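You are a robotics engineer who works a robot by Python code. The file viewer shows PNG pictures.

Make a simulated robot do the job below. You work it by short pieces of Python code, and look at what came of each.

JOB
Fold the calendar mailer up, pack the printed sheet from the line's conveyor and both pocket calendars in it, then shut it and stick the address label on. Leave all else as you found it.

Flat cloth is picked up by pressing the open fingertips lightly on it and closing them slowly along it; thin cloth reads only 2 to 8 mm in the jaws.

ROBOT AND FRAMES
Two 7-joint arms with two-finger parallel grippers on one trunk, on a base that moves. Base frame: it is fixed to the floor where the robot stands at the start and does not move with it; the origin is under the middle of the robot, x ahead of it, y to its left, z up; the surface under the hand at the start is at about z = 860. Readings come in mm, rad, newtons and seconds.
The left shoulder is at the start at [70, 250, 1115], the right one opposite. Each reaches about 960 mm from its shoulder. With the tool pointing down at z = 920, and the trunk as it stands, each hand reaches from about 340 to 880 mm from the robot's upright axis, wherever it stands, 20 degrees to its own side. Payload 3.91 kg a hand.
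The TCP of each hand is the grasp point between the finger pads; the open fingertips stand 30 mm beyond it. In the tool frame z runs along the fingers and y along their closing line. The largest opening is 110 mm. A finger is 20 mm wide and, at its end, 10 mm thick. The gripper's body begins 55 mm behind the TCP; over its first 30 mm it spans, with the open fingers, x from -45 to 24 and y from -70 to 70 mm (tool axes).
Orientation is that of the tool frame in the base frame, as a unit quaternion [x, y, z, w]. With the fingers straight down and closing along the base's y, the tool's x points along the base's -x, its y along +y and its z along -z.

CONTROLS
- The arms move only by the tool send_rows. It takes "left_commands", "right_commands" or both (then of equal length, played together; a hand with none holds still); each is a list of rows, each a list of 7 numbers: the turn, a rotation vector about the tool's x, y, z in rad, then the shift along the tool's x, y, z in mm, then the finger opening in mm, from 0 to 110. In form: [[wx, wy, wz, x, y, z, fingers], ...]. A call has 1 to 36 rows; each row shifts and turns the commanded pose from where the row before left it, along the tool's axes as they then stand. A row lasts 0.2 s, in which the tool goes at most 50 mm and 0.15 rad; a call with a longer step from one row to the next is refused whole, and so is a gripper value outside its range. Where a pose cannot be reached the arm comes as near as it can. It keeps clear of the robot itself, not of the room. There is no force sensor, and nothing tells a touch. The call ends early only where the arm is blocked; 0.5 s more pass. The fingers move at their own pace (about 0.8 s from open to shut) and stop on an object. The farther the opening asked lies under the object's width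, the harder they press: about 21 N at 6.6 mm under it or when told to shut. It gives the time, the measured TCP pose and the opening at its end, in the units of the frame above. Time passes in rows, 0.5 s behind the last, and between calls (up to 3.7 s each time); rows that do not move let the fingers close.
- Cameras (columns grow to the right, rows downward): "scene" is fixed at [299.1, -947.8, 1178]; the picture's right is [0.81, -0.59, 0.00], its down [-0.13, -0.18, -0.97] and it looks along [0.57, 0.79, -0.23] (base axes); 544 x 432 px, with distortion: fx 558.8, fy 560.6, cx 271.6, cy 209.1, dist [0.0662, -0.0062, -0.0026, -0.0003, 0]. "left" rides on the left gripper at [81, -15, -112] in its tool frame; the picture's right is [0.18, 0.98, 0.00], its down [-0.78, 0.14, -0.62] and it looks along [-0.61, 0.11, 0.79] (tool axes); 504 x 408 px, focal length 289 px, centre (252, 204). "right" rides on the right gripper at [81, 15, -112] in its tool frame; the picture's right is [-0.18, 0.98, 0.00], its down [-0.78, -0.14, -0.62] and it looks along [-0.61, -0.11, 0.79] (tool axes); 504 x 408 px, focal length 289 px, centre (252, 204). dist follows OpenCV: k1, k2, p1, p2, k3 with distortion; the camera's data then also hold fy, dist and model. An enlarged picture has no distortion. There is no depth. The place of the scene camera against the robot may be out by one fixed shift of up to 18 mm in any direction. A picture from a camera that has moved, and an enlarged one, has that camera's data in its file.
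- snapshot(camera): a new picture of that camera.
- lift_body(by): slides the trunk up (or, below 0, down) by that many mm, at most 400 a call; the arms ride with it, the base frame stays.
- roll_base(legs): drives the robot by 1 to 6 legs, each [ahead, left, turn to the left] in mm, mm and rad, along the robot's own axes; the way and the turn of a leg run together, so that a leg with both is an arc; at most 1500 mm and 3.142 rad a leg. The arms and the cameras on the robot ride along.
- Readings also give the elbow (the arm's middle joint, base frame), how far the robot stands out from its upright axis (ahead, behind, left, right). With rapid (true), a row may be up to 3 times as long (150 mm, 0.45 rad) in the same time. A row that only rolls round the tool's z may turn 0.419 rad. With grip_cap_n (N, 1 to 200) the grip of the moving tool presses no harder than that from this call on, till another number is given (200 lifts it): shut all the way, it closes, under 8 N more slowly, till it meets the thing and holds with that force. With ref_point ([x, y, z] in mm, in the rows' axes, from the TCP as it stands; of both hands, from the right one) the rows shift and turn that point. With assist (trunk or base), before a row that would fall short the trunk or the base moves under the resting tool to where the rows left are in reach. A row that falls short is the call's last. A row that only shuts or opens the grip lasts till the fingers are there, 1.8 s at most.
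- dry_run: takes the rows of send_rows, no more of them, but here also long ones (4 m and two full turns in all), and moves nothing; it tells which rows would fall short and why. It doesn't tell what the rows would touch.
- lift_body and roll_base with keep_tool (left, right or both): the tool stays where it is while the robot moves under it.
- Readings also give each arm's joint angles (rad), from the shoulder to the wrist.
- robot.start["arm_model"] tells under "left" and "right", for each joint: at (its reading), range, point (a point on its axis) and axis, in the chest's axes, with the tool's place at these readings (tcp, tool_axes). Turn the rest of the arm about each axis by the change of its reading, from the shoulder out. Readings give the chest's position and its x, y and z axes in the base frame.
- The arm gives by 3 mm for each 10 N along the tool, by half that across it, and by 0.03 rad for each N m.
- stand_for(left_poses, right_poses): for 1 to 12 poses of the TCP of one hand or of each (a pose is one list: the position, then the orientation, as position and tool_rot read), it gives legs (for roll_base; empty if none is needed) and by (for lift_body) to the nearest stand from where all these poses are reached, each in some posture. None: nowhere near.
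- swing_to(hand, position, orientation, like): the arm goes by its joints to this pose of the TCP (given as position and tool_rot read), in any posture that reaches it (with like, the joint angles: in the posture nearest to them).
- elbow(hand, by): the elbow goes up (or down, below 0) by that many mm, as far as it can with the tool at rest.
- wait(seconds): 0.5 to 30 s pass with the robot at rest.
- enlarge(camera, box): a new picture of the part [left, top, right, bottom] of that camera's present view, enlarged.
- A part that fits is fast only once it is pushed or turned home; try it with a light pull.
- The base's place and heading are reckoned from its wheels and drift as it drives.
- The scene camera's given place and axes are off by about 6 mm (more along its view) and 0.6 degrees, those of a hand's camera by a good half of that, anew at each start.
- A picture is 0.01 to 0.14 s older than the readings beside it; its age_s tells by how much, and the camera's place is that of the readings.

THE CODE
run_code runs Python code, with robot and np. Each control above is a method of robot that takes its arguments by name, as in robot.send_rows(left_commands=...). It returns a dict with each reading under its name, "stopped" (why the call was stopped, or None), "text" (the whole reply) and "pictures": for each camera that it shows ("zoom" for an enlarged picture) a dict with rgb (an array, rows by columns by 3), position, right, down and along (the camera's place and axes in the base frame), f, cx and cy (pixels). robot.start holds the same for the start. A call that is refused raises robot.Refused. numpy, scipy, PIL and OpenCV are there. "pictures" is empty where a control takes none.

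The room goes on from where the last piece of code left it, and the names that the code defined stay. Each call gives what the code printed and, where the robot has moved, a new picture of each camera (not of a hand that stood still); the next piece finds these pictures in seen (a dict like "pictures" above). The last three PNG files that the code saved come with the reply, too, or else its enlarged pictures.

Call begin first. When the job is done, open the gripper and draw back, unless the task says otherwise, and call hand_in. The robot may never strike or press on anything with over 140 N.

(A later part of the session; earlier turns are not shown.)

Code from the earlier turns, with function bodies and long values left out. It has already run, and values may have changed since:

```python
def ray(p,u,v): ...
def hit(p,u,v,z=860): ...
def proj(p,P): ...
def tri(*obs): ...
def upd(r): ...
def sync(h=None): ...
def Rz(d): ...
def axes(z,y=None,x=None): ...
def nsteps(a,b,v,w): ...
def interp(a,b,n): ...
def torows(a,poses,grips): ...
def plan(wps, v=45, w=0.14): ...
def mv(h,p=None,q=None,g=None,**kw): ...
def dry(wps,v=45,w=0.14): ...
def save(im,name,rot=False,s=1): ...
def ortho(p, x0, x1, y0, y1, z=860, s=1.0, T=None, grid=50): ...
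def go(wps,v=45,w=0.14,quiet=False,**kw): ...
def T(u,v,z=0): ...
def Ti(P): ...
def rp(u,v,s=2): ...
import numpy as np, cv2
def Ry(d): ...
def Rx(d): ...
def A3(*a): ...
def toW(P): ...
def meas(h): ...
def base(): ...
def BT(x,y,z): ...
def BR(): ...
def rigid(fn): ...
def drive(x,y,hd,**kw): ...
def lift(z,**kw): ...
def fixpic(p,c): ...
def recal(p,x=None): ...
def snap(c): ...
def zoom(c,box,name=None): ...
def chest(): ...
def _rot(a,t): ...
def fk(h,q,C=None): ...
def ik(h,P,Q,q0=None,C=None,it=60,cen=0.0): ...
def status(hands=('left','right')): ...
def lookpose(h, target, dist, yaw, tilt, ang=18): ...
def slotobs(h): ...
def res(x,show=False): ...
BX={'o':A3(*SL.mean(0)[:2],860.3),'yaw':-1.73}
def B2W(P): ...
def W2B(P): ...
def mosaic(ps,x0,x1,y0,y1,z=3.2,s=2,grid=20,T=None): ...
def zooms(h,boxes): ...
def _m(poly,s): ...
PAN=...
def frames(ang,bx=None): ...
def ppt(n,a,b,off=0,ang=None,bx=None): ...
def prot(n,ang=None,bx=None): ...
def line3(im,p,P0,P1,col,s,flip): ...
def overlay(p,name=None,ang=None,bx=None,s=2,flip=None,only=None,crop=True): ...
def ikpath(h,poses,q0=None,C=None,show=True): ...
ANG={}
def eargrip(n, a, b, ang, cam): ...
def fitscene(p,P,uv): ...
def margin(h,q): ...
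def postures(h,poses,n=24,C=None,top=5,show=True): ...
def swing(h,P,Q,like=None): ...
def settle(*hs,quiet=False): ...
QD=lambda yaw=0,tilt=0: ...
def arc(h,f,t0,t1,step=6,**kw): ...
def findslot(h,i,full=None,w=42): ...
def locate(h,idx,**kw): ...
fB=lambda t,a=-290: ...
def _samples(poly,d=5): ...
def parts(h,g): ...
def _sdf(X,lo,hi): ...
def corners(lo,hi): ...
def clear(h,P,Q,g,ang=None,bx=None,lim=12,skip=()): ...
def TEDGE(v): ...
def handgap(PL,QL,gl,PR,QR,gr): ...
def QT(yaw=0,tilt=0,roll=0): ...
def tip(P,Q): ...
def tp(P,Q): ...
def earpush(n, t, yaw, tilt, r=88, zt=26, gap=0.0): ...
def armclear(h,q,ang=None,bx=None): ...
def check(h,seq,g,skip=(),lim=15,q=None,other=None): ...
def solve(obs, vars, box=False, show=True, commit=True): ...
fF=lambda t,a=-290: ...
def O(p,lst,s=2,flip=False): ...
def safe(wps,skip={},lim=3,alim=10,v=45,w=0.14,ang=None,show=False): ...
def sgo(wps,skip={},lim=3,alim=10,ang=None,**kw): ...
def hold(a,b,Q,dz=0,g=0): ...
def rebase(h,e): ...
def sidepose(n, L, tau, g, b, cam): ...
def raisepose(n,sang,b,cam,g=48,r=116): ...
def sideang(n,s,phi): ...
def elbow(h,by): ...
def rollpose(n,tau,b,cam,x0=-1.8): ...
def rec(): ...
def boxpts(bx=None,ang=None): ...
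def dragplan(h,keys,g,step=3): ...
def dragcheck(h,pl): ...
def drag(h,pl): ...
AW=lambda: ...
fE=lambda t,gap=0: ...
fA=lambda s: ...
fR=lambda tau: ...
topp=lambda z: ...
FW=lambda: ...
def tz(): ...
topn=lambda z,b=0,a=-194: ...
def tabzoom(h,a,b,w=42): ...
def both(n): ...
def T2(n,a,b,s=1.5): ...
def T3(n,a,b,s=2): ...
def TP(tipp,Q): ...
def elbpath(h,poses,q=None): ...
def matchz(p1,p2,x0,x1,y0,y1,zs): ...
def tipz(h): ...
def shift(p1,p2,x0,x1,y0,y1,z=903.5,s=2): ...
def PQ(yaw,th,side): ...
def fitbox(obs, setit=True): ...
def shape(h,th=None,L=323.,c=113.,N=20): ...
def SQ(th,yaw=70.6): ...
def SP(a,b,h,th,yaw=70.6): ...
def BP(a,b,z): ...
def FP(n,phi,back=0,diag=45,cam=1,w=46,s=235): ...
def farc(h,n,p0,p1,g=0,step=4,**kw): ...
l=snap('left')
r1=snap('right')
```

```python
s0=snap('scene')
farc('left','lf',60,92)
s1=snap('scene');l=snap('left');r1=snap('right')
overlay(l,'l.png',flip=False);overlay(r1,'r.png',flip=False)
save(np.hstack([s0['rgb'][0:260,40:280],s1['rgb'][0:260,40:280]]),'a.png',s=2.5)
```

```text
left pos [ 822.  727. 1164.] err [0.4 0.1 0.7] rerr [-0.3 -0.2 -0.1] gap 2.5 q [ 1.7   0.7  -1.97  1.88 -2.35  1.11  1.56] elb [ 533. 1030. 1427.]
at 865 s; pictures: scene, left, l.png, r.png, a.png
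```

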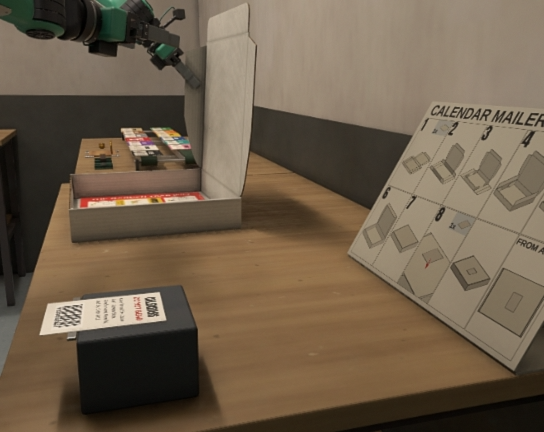

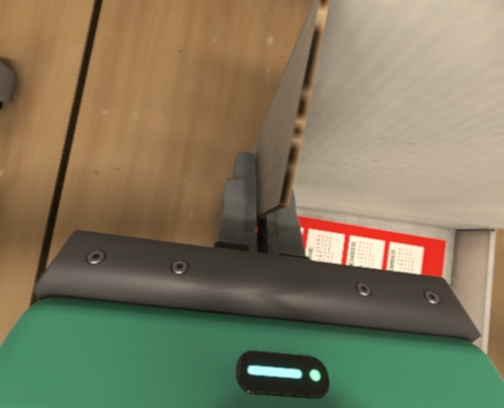

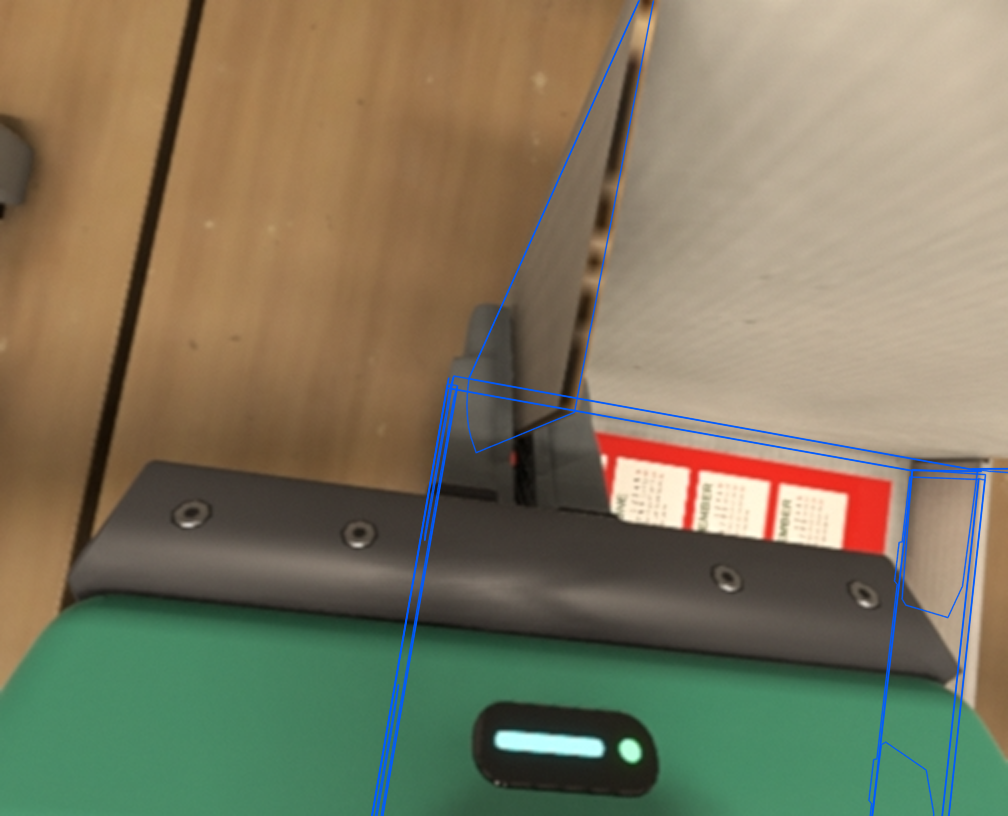

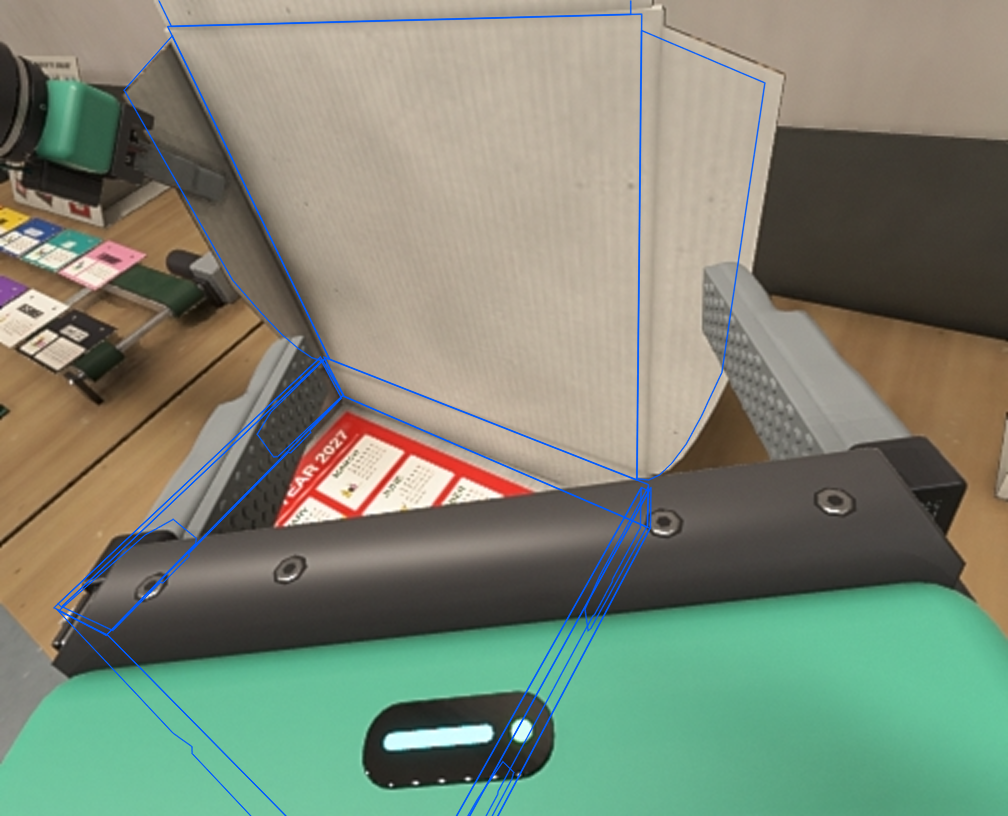

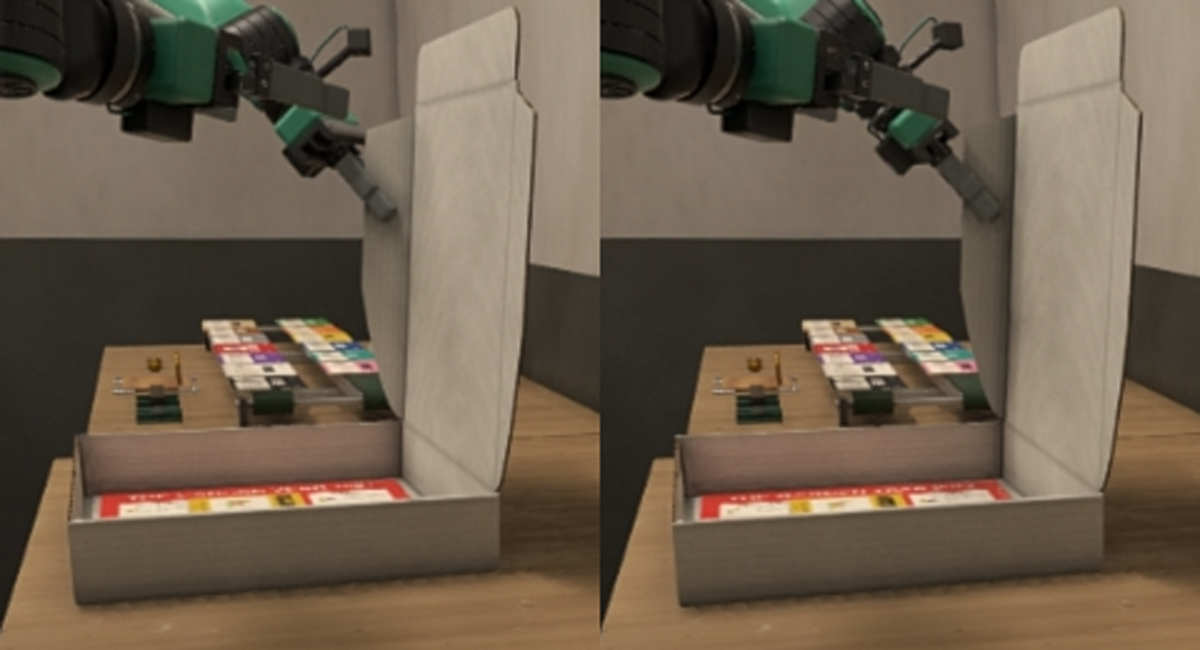

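```python
farc('left','lf',92,121.5)
r0=snap('right')
farc('left','lf',121.5,78)
go([{'left':(*FP('lf',78),26),'n':3},{'left':(*FP('lf',78,65),30),'v':12}])
l=snap('left');r1=snap('right')
save(r0,'a.png');overlay(l,'l.png',flip=False);overlay(r1,'r.png',flip=False)
```

```text
left pos [ 831.6  704.1 1163.3] err [ 2.2 -0.5  0.5] rerr [ 0.  -0.1 -0. ] gap 2.5 q [ 1.67  0.47 -1.93  1.72 -2.23  1.51  1.94] elb [ 582.  955. 1422.]
left pos [ 822.4  737.6 1163.7] err [ 0.4 -0.6  0.5] rerr [-0.1 -0.2 -0.2] gap 2.5 q [ 1.7   0.79 -2.    1.89 -2.33  0.87  1.31] elb [ 512. 1057. 1432.]
left pos [ 780.4  745.6 1212.1] err [ 0.7 -0.2  0.2] rerr [-0.1 -0.1 -0. ] gap 29.9 q [ 1.8   0.87 -1.98  2.05 -2.27  0.96  1.3 ] elb [ 485. 1084. 1453.]
at 872 s; pictures: scene, left, a.png, l.png, r.png
```

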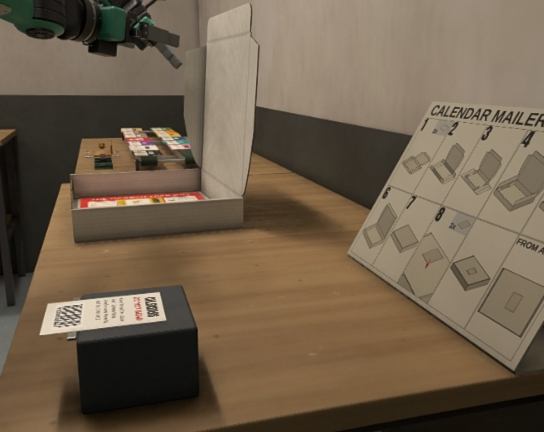

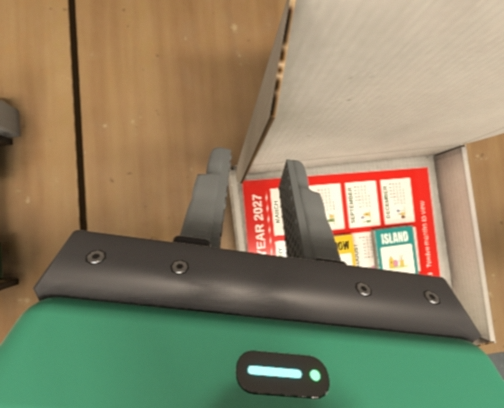

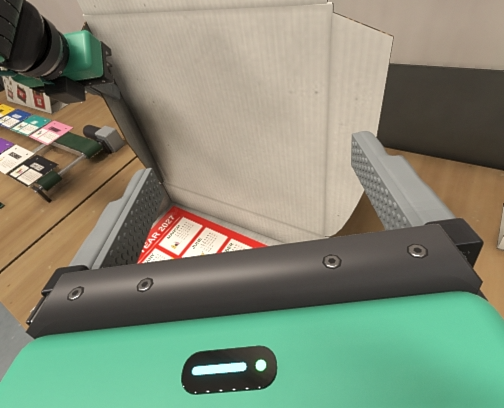

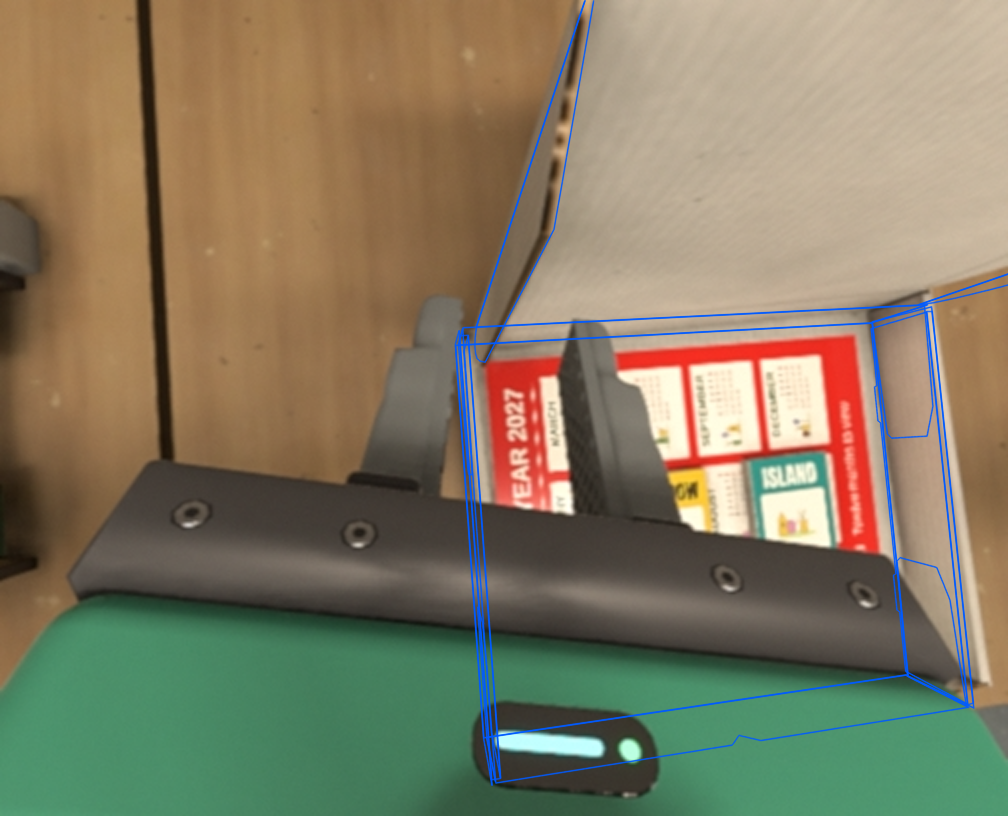

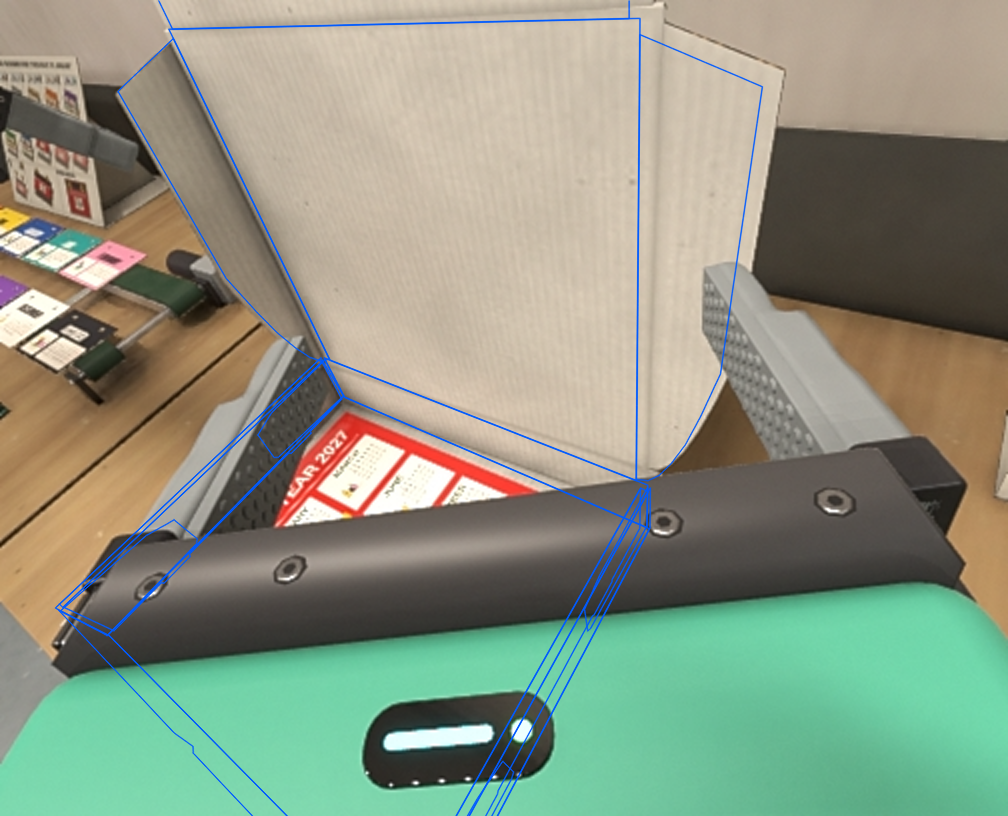

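```python
ob=O(l,[('lf',240,-528,546,236),('sn',-263,-166,930,291),('sn',-263,166,989,684),('sf',263,-166,461,336)])+O(r1,[('ln',-240,-528,783,69),('lf',240,-528,118,93),('lid',186,-553,167,30),('lid',-186,-553,663,3)])
solve(ob,['lid','lf'],box=True)
P,Qq=FP('lf',78,65)
sgo([{'left':(P+[-25,0,70],Qq,110),'v':20}])
l=snap('left');overlay(l,'l.png',flip=False);save(l,'l2.png',s=2)
```

```text
{'lid': -1.3, 'lf': 72.0} [700.3 526.2 860.3] 95.48 res [0.8 2.  1.7 1.4 1.6 1.4 0.9 2. ]
left pos [ 754.9  739.7 1282.4] err [ 2.5 -0.   0. ] rerr [-0.   0.   0.1] gap 109.4 q [ 1.92  0.89 -1.92  2.13 -2.12  1.11  1.31] elb [ 474. 1089. 1487.]
at 873 s; pictures: scene, left, l.png, l2.png
```

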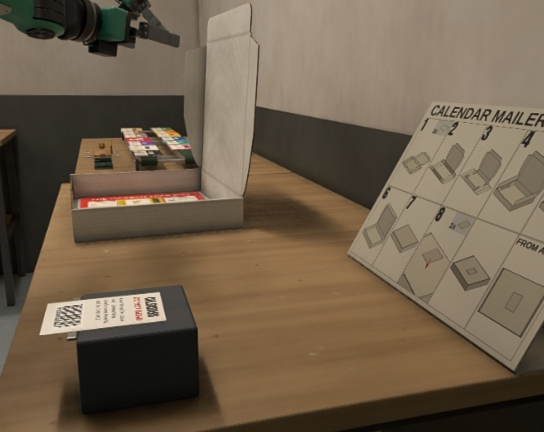

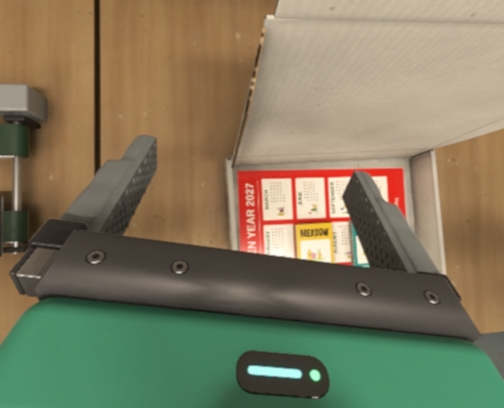

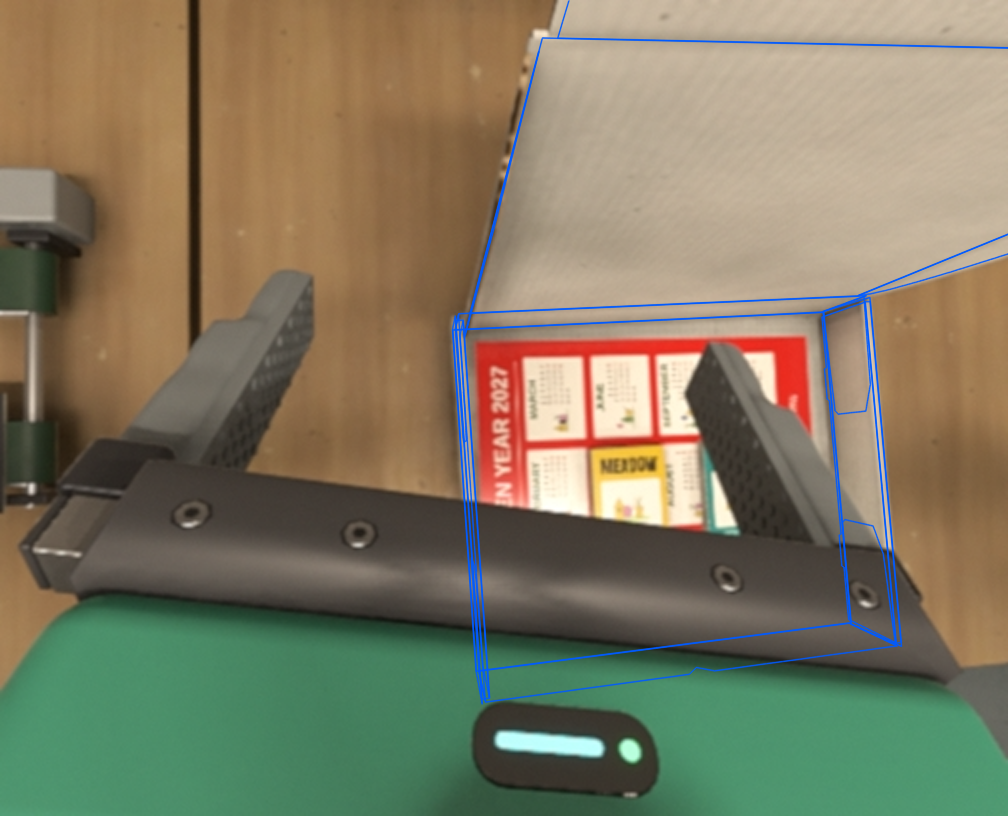

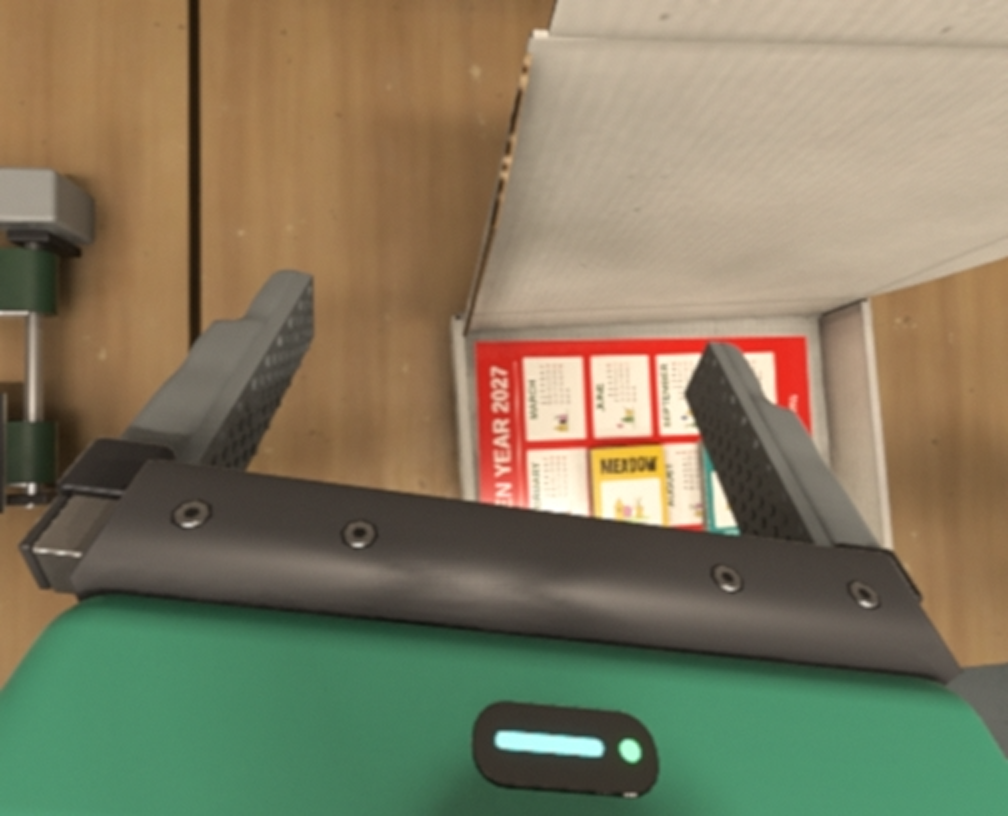

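```python
print('cam',np.round(W2B(l['position']),1))
def onlid(p,u,v,n='lid',off=0,s=2):
    o,d=ray(p,u/s,v/s);R=prot(n);nrm=R.apply([0,0,1.]);P=ppt(n,0,0,off)
    X=o+d*((P-o)@nrm)/(d@nrm)
    return np.round(R.inv().apply(X-P),1)
print('lid corner',onlid(l,533,31),'tuck root',onlid(l,549,36),'flap root top',onlid(l,529,57))
z=zoom('left',[205,130,275,187],'z1.png')
z=zoom('left',[225,0,325,81],'z2.png')
```

```text
cam [230.9 -68.5 564.3]
lid corner [ 189.6 -555.8   -0. ] tuck root [ 184.  -553.9   -0. ] flap root top [ 188.8 -544.4   -0. ]
at 873 s; pictures: z1.png, z2.png
```

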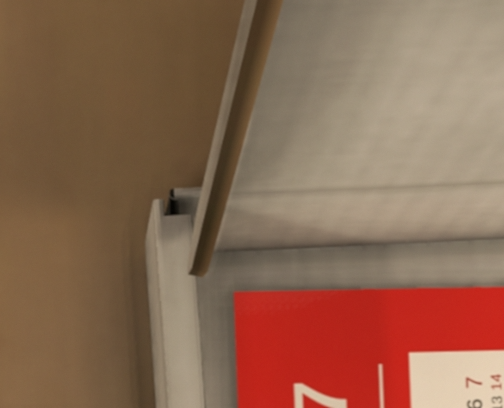

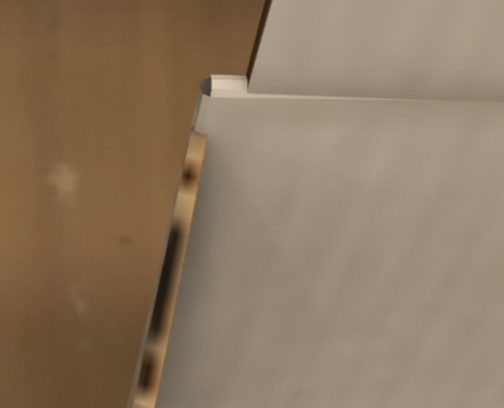

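```python
def repan(n,da):
    par,h,ax,poly=PAN[n]
    h=(h[0]+np.sign(h[0])*da,h[1])
    PAN[n]=(par,h,ax,[(a+np.sign(a)*da,b) for a,b in poly])
for n in ('lid','lf','ln'): repan(n,2)
repan('tuck',2.5)
def FP(n,phi,back=0,diag=35,cam=1,w=51,s=235):
    sg=1 if n=='lf' else -1
    an=dict(ANG);an[n]=phi
    R=prot(n,an);d=np.radians(diag)
    z=R.apply([-sg*np.cos(d),np.sin(d),0]);x=R.apply([-sg*np.sin(d),-np.cos(d),0])*cam
    P=ppt(n,sg*(188+w),-229-s,0,an)-back*z
    return P,axes(z,x=x)
ANG['lf']=72.5
q=elbpath('left',[FP('lf',72.5,60),FP('lf',72.5),FP('lf',100),FP('lf',120),FP('lf',136)])
ANG['lf']=136;check('left',[FP('lf',136)],3,skip=['lf']);ANG['lf']=72.5
sgo([{'left':(*FP('lf',72.5,70),30),'v':20},{'left':(*FP('lf',72.5,0),26),'v':10}],skip={'left':['lf']})
l=snap('left');overlay(l,'l.png',flip=False)
```

```text
[ 770.  752. 1201.] [ 1.71  0.94 -1.98  2.11 -2.59  0.9   1.43] e 0.0 0.001 elb [ 467. 1102. 1429.] wr [ 626.  785. 1320.]
[ 816.  742. 1164.] [ 1.64  0.84 -1.98  1.95 -2.63  0.82  1.45] e 0.0 0.005 elb [ 498. 1076. 1412.] wr [ 672.  775. 1283.]
[ 817.  717. 1164.] [ 1.57  0.63 -1.89  1.89 -2.59  1.37  1.79] e 0.1 0.021 elb [ 554. 1008. 1396.] wr [ 675.  677. 1283.]
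[ 824.  701. 1163.] [ 1.53  0.46 -1.84  1.73 -2.48  1.67  1.97] e 0.0 0.0 elb [ 587.  948. 1383.] wr [ 705.  612. 1282.]
[ 834.  691. 1163.] [ 1.5   0.33 -1.79  1.54 -2.39  1.85  2.08] e 0.1 0.011 elb [ 603.  900. 1371.] wr [ 745.  570. 1279.]
[ 169. -165.  284.] {'tip+:lid': 5.0, 'tip-:lid': 14.1, 'sh+:lid': 13.5, 'body:lid': 6.0} arm (99, 'tuck') [ 1.62  0.29 -1.97  1.54 -2.24  1.75  2.17]  
left pos [ 819.5  741.  1163.8] err [ 3.5 -0.6  0.2] rerr [ 0.1 -0.   0.1] gap 25.5 q [ 1.65  0.85 -1.98  1.96 -2.61  0.83  1.44] elb [ 495. 1079. 1410.]
at 876 s; pictures: scene, left, l.png
```

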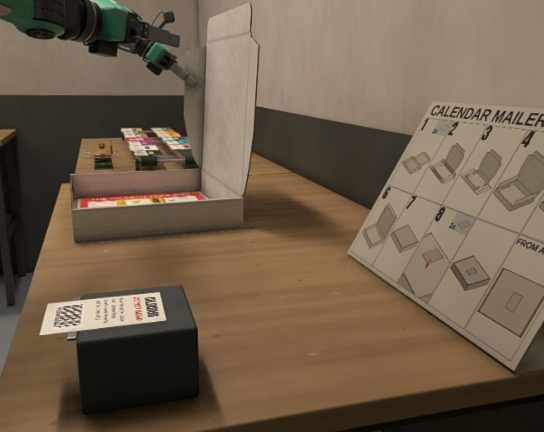

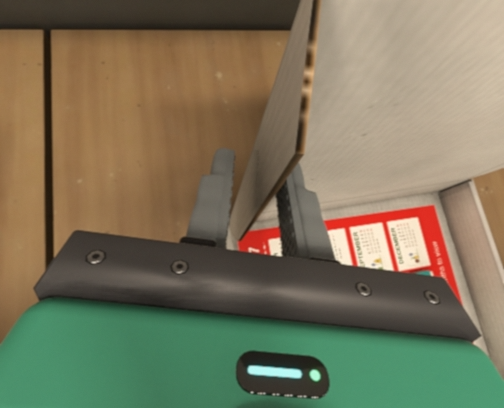

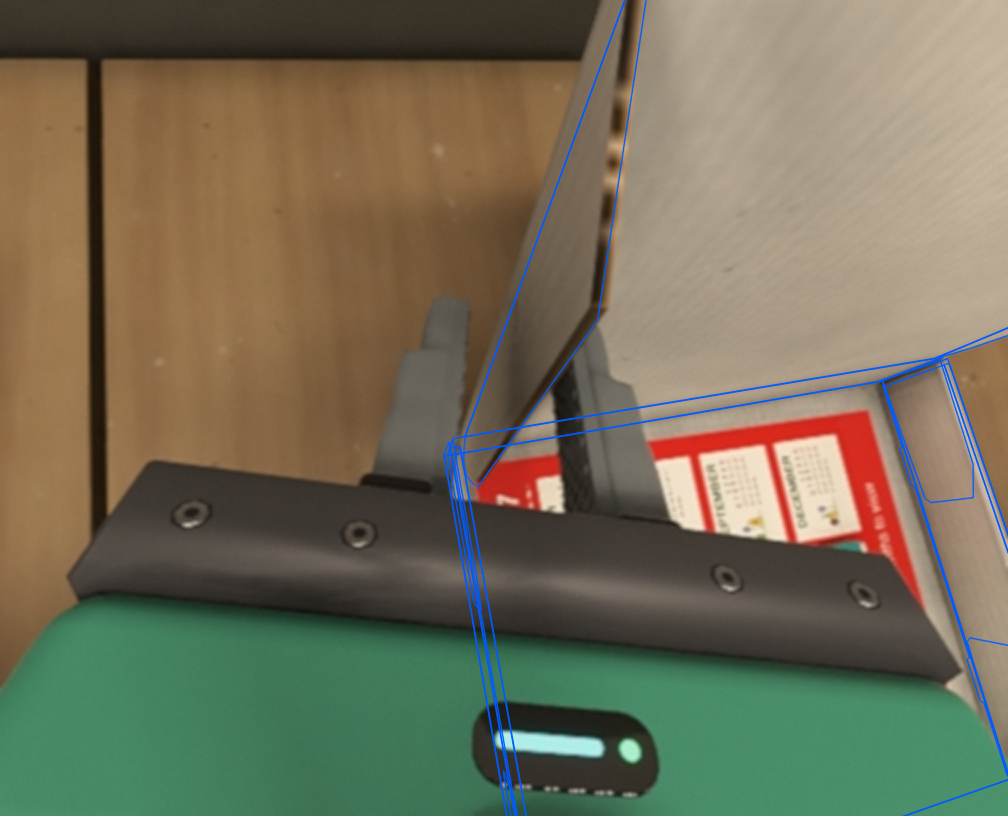

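```python
go([{'left':(*FP('lf',72.5),12),'n':2},{'left':(*FP('lf',72.5),0),'n':3}])
farc('left','lf',72.5,136)
r0=snap('right');l0=snap('left')
farc('left','lf',136,90)
go([{'left':(*FP('lf',90),26),'n':3},{'left':(*FP('lf',90,65),30),'v':12}])
P,Qq=FP('lf',90,65,diag=45)
sgo([{'left':(P+[-20,0,70],Qq,110),'v':20}])
l=snap('left');r1=snap('right')
save(np.hstack([l0['rgb'],r0['rgb']]),'a.png');overlay(l,'l.png',flip=False);overlay(r1,'r.png',flip=False)
```

```text
left pos [ 818.4  742.8 1164. ] err [2.4 1.3 0.4] rerr [ 0.1  0.2 -0.2] gap 2.2 q [ 1.66  0.85 -1.98  1.96 -2.61  0.82  1.44] elb [ 495. 1079. 1410.]
left pos [ 836.1  691.  1162.9] err [2.  0.  0.2] rerr [-0.1  0.  -0.6] gap 2.2 q [ 1.59  0.32 -1.9   1.57 -2.29  1.79  2.14] elb [ 604.  896. 1398.]
left pos [ 818.7  727.7 1166. ] err [3.6 1.6 2.2] rerr [-0.1  0.1  0.1] gap 2.2 q [ 1.67  0.7  -2.01  1.94 -2.62  1.16  1.74] elb [ 535. 1031. 1425.]
left pos [ 766.4  722.2 1207.1] err [1.6 1.  2.4] rerr [0.  0.2 0. ] gap 29.6 q [ 1.75  0.75 -1.99  2.13 -2.55  1.28  1.75] elb [ 519. 1046. 1443.]
left pos [ 756.5  723.8 1282.1] err [ 3.9  1.8 -0.7] rerr [-0.1 -0.1  0. ] gap 109.8 q [ 1.92  0.78 -1.89  2.11 -2.12  1.3   1.54] elb [ 498. 1055. 1491.]
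at 889 s; pictures: scene, left, a.png, l.png, r.png
```

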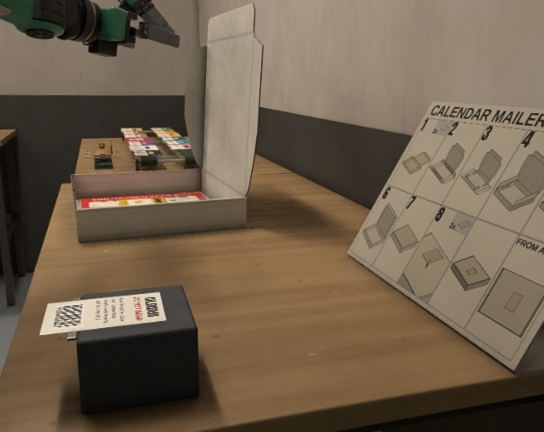

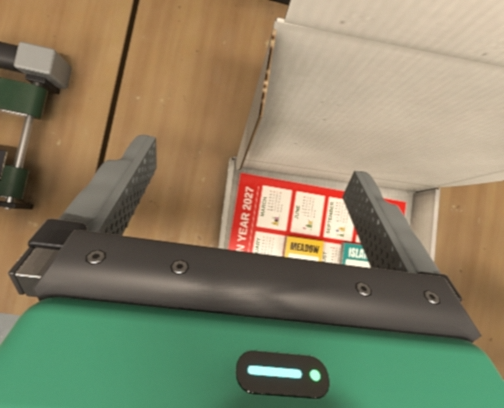

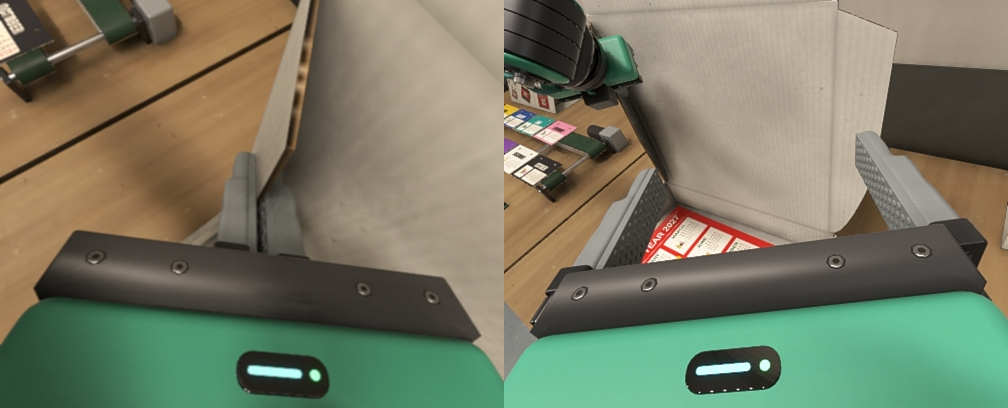

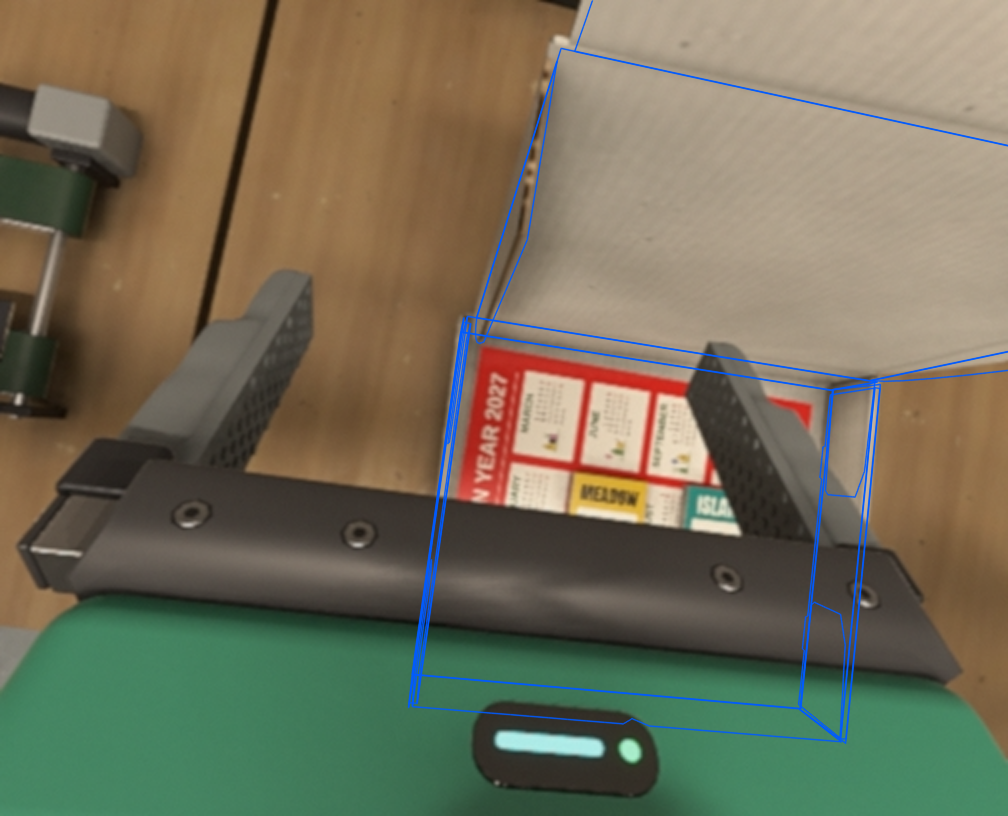

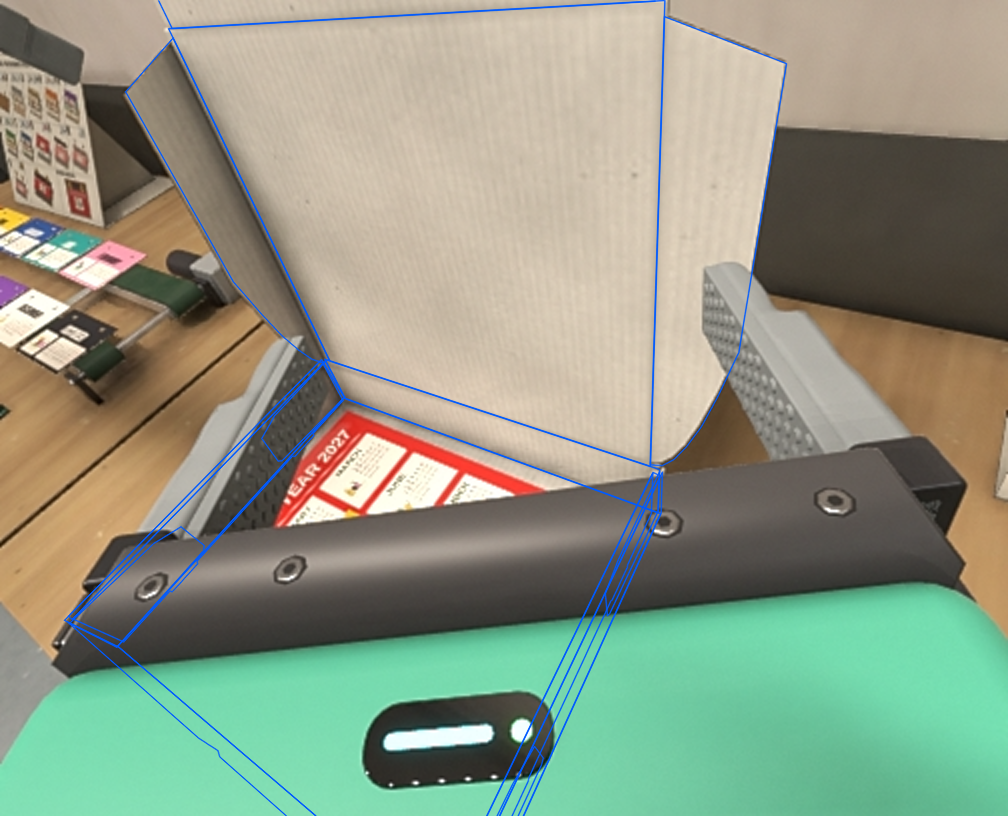

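```python
ob=O(l,[('lf',242,-528,524,232),('lid',189.6,-555,555,38),('sn',-263,-166,878,378),('sf',263,-166,462,317)])+O(r1,[('ln',-242,-528,788,63),('lf',242,-528,125,93),('lid',189.6,-555,167,29),('sn',-263,-166,663,466)])
solve(ob,['lid','lf'],box=True)
print('cam',np.round(W2B(l['position']),1))
z=zoom('left',[225,0,375,122],'z2.png');overlay(z,'z3.png',flip=False)
postures('right',[FP('ln',0,70)]+[FP('ln',p,0) for p in (0,30,60,90,120,138)]+[FP('ln',90,70)],top=3)
```

```text
{'lid': -1.3, 'lf': 89.1} [703.5 525.9 860.3] 96.15 res [1.4 0.6 1.5 0.5 2.2 1.2 2.3 0.4]
cam [210.7 -62.4 564.6]
0.27 elbz 1320 [ 1.42  0.53 -1.45  0.56 -0.73  1.62 -1.63] [ 1.63  0.85 -1.84  2.04 -2.54  1.06  1.43]
0.16 elbz 1230 [ 1.27  0.47 -0.86  0.56 -1.23  1.75 -1.54] [ 1.54  0.86 -1.72  2.04 -2.54  1.1   1.37]
0.02 elbz 1360 [ 1.56  0.51 -1.96  0.56 -0.29  1.56 -1.74] [ 1.78  0.81 -2.02  2.04  0.61 -1.   -1.6 ]
at 889 s; pictures: z2.png, z3.png
```

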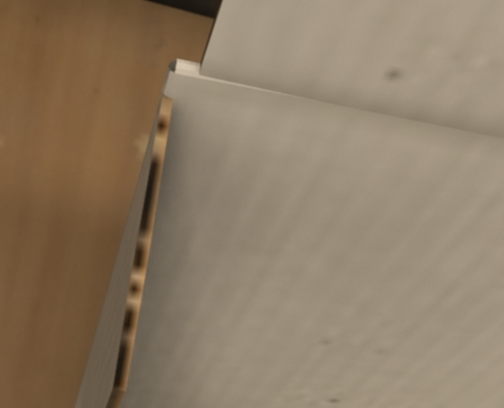

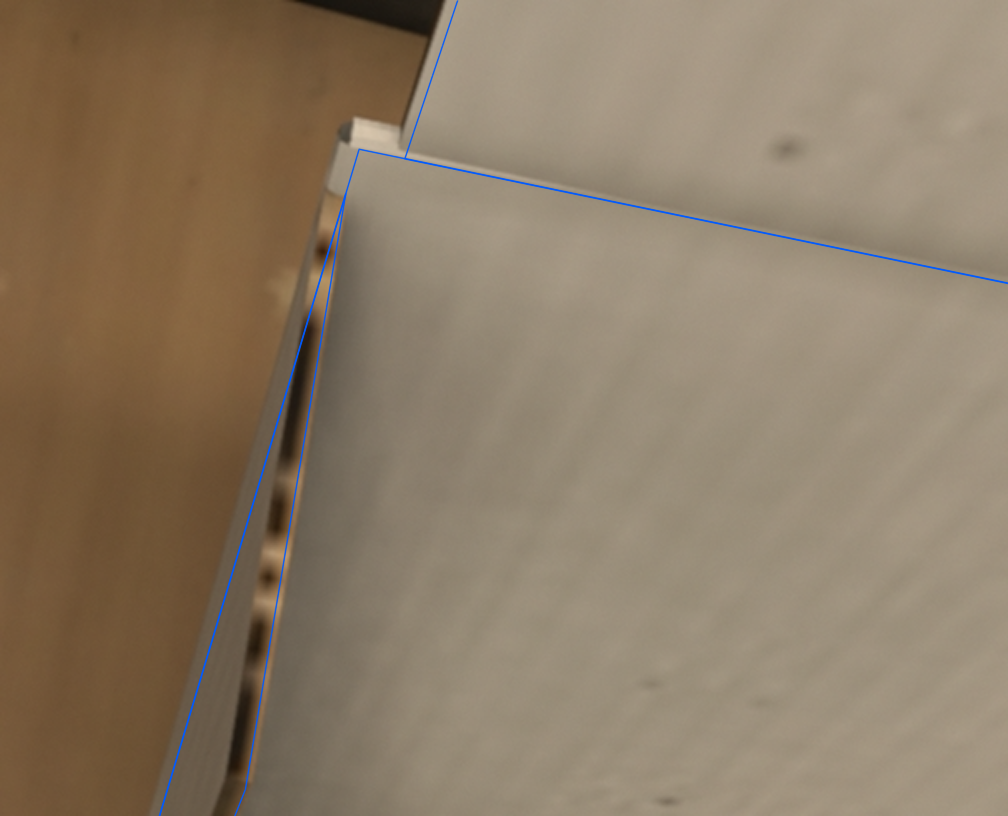

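```python
sgo([{'left':((700,800,1270),QT(-25,70),110),'v':25},])
P0,Q0=FP('ln',0,70)
Pm=np.array([720,170,1270.])
q,e1,e2=ik('right',Pm,Q0,q0=np.array([1.52,1.1,-1.56,1.5,-0.8,1.4,-1.3]));print(q,e1,e2)
go([{'right':((670,170,1250),QT(38,75),40)}])
swing('right',Pm,Q0,like=q)
print(np.round(FP('ln',0,110)[0]))
elbpath('right',[FP('ln',0,110),FP('ln',0,60),FP('ln',0,0)])
```

```text
left pos [ 703.1  803.  1269.9] err [ 3.1  3.  -0.1] rerr [-0.2 -0.1  0.2] gap 109.8 q [ 1.49  1.36 -1.69  2.35 -2.85  0.59  1.26] elb [ 322. 1176. 1385.]
[ 1.485  1.2   -1.505  1.506 -0.642  1.437 -1.41 ] 0.016054509343801062 0.0025765000068018076
right pos [ 672.7  170.7 1249.8] err [ 2.7  0.7 -0.2] rerr [0.  0.1 0. ] gap 39.9 q [ 0.09  1.75 -0.52  2.18  1.05  0.2  -2.75] elb [ 236. -108. 1465.]
right pos [ 719.6  168.2 1270.2] err [-0.4 -1.8  0.2] rerr [-0.1  0.3 -0.1] gap 39.9 q [ 1.41  1.21 -1.42  1.52 -0.67  1.44 -1.4 ] elb [ 380.  -79. 1381.]
[ 926.  219. 1223.]
[ 926.  219. 1223.] [ 1.45  0.48 -1.45  0.38 -0.74  1.73 -1.7 ] e 0.0 0.002 elb [ 585.  122. 1363.] wr [ 950.   65. 1332.]
[ 920.  259. 1195.] [ 1.39  0.52 -1.44  0.57 -0.73  1.6  -1.63] e 0.0 0.001 elb [ 576.  107. 1345.] wr [ 944.  105. 1303.]
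[ 912.  308. 1160.] [ 1.34  0.52 -1.45  0.69 -0.74  1.47 -1.59] e 0.2 0.004 elb [ 573.  109. 1326.] wr [ 936.  154. 1269.]
at 899 s; pictures: scene, right, left
```

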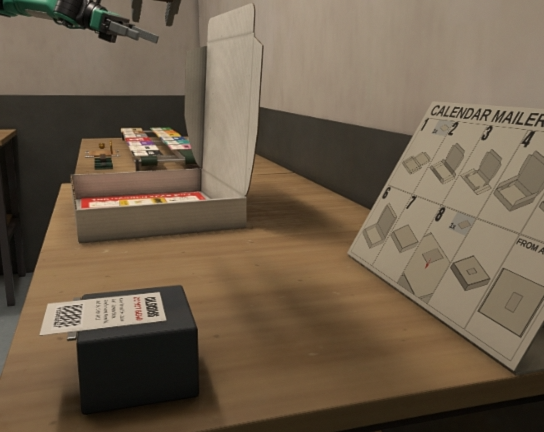

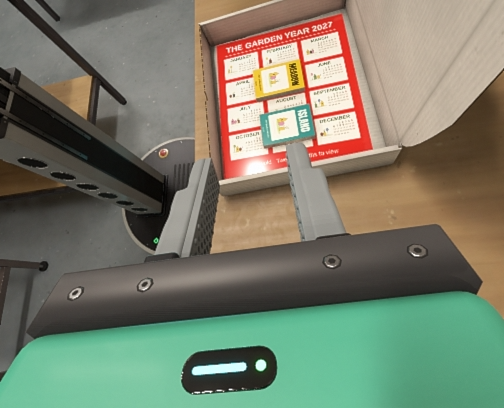

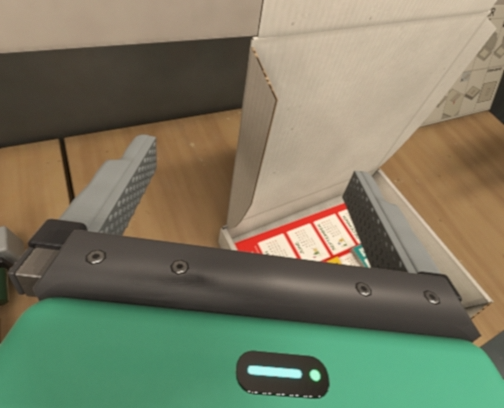

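```python
P0,Q0=FP('ln',0,75)
sgo([{'right':(P0+[-60,-15,10],Q0,40),'v':30},{'right':(P0,Q0,40),'v':20},{'right':(*FP('ln',0,50),40),'v':10}])
r1=snap('right');overlay(r1,'r.png',flip=False)
```

```text
right pos [ 918.6  268.3 1188.6] err [ 0.1  0.8 -0.3] rerr [-0.   0.3  0.1] gap 39.9 q [ 1.39  0.54 -1.46  0.63 -0.72  1.56 -1.62] elb [ 571.  101. 1346.]
at 902 s; pictures: scene, right, r.png
```

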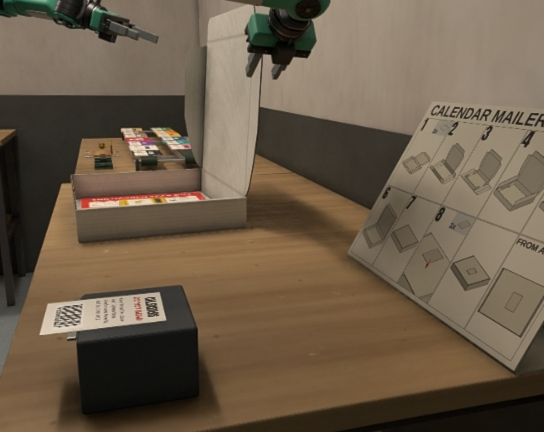

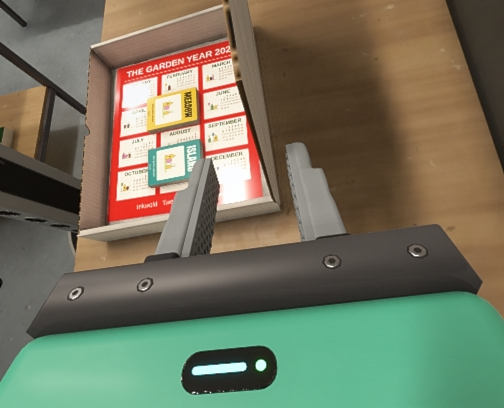

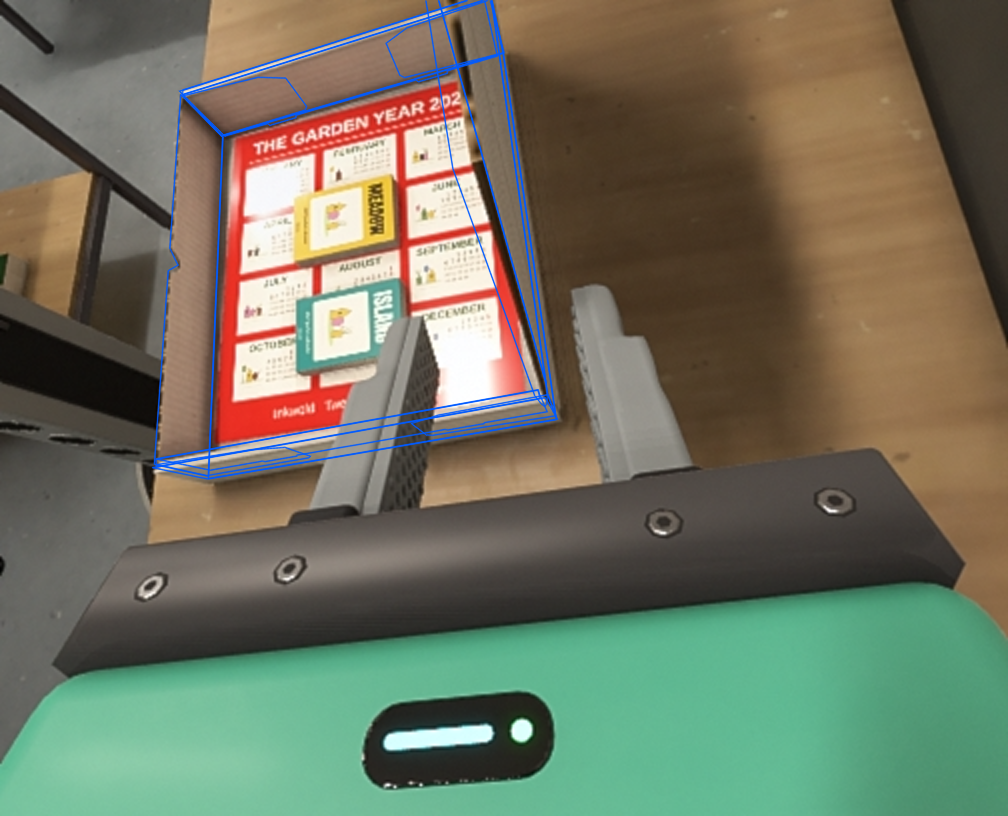

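```python
ANG['lid']=-2.0
sgo([{'right':(*FP('ln',0,50),34),'v':10},{'right':(*FP('ln',0,0),28),'v':10}],skip={'right':['ln']})
ra=snap('right')
go([{'right':(*FP('ln',0),12),'n':2},{'right':(*FP('ln',0),0),'n':3}])
farc('right','ln',0,95)
r1=snap('right');l=snap('left')
overlay(ra,'a.png',flip=False);overlay(r1,'r.png',flip=False);overlay(l,'l.png',flip=False)
```

```text
right pos [ 915.4  308.8 1160.7] err [0.2 0.5 0.6] rerr [ 0.2  0.1 -0. ] gap 27.9 q [ 1.35  0.51 -1.46  0.69 -0.73  1.48 -1.59] elb [ 572.  110. 1328.]
right pos [ 915.3  308.2 1160.9] err [ 0.1 -0.1  0.8] rerr [ 0.2 -0.2  0. ] gap 2.2 q [ 1.35  0.52 -1.46  0.69 -0.73  1.47 -1.59] elb [ 573.  107. 1328.]
right pos [ 859.4  358.6 1164.4] err [0.5 0.6 0.2] rerr [ 0.2 -0.1  0.3] gap 2.2 q [ 1.54  0.72 -1.83  1.82 -2.59  1.04  1.48] elb [ 537.   39. 1386.]
at 911 s; pictures: scene, right, a.png, r.png, l.png
```

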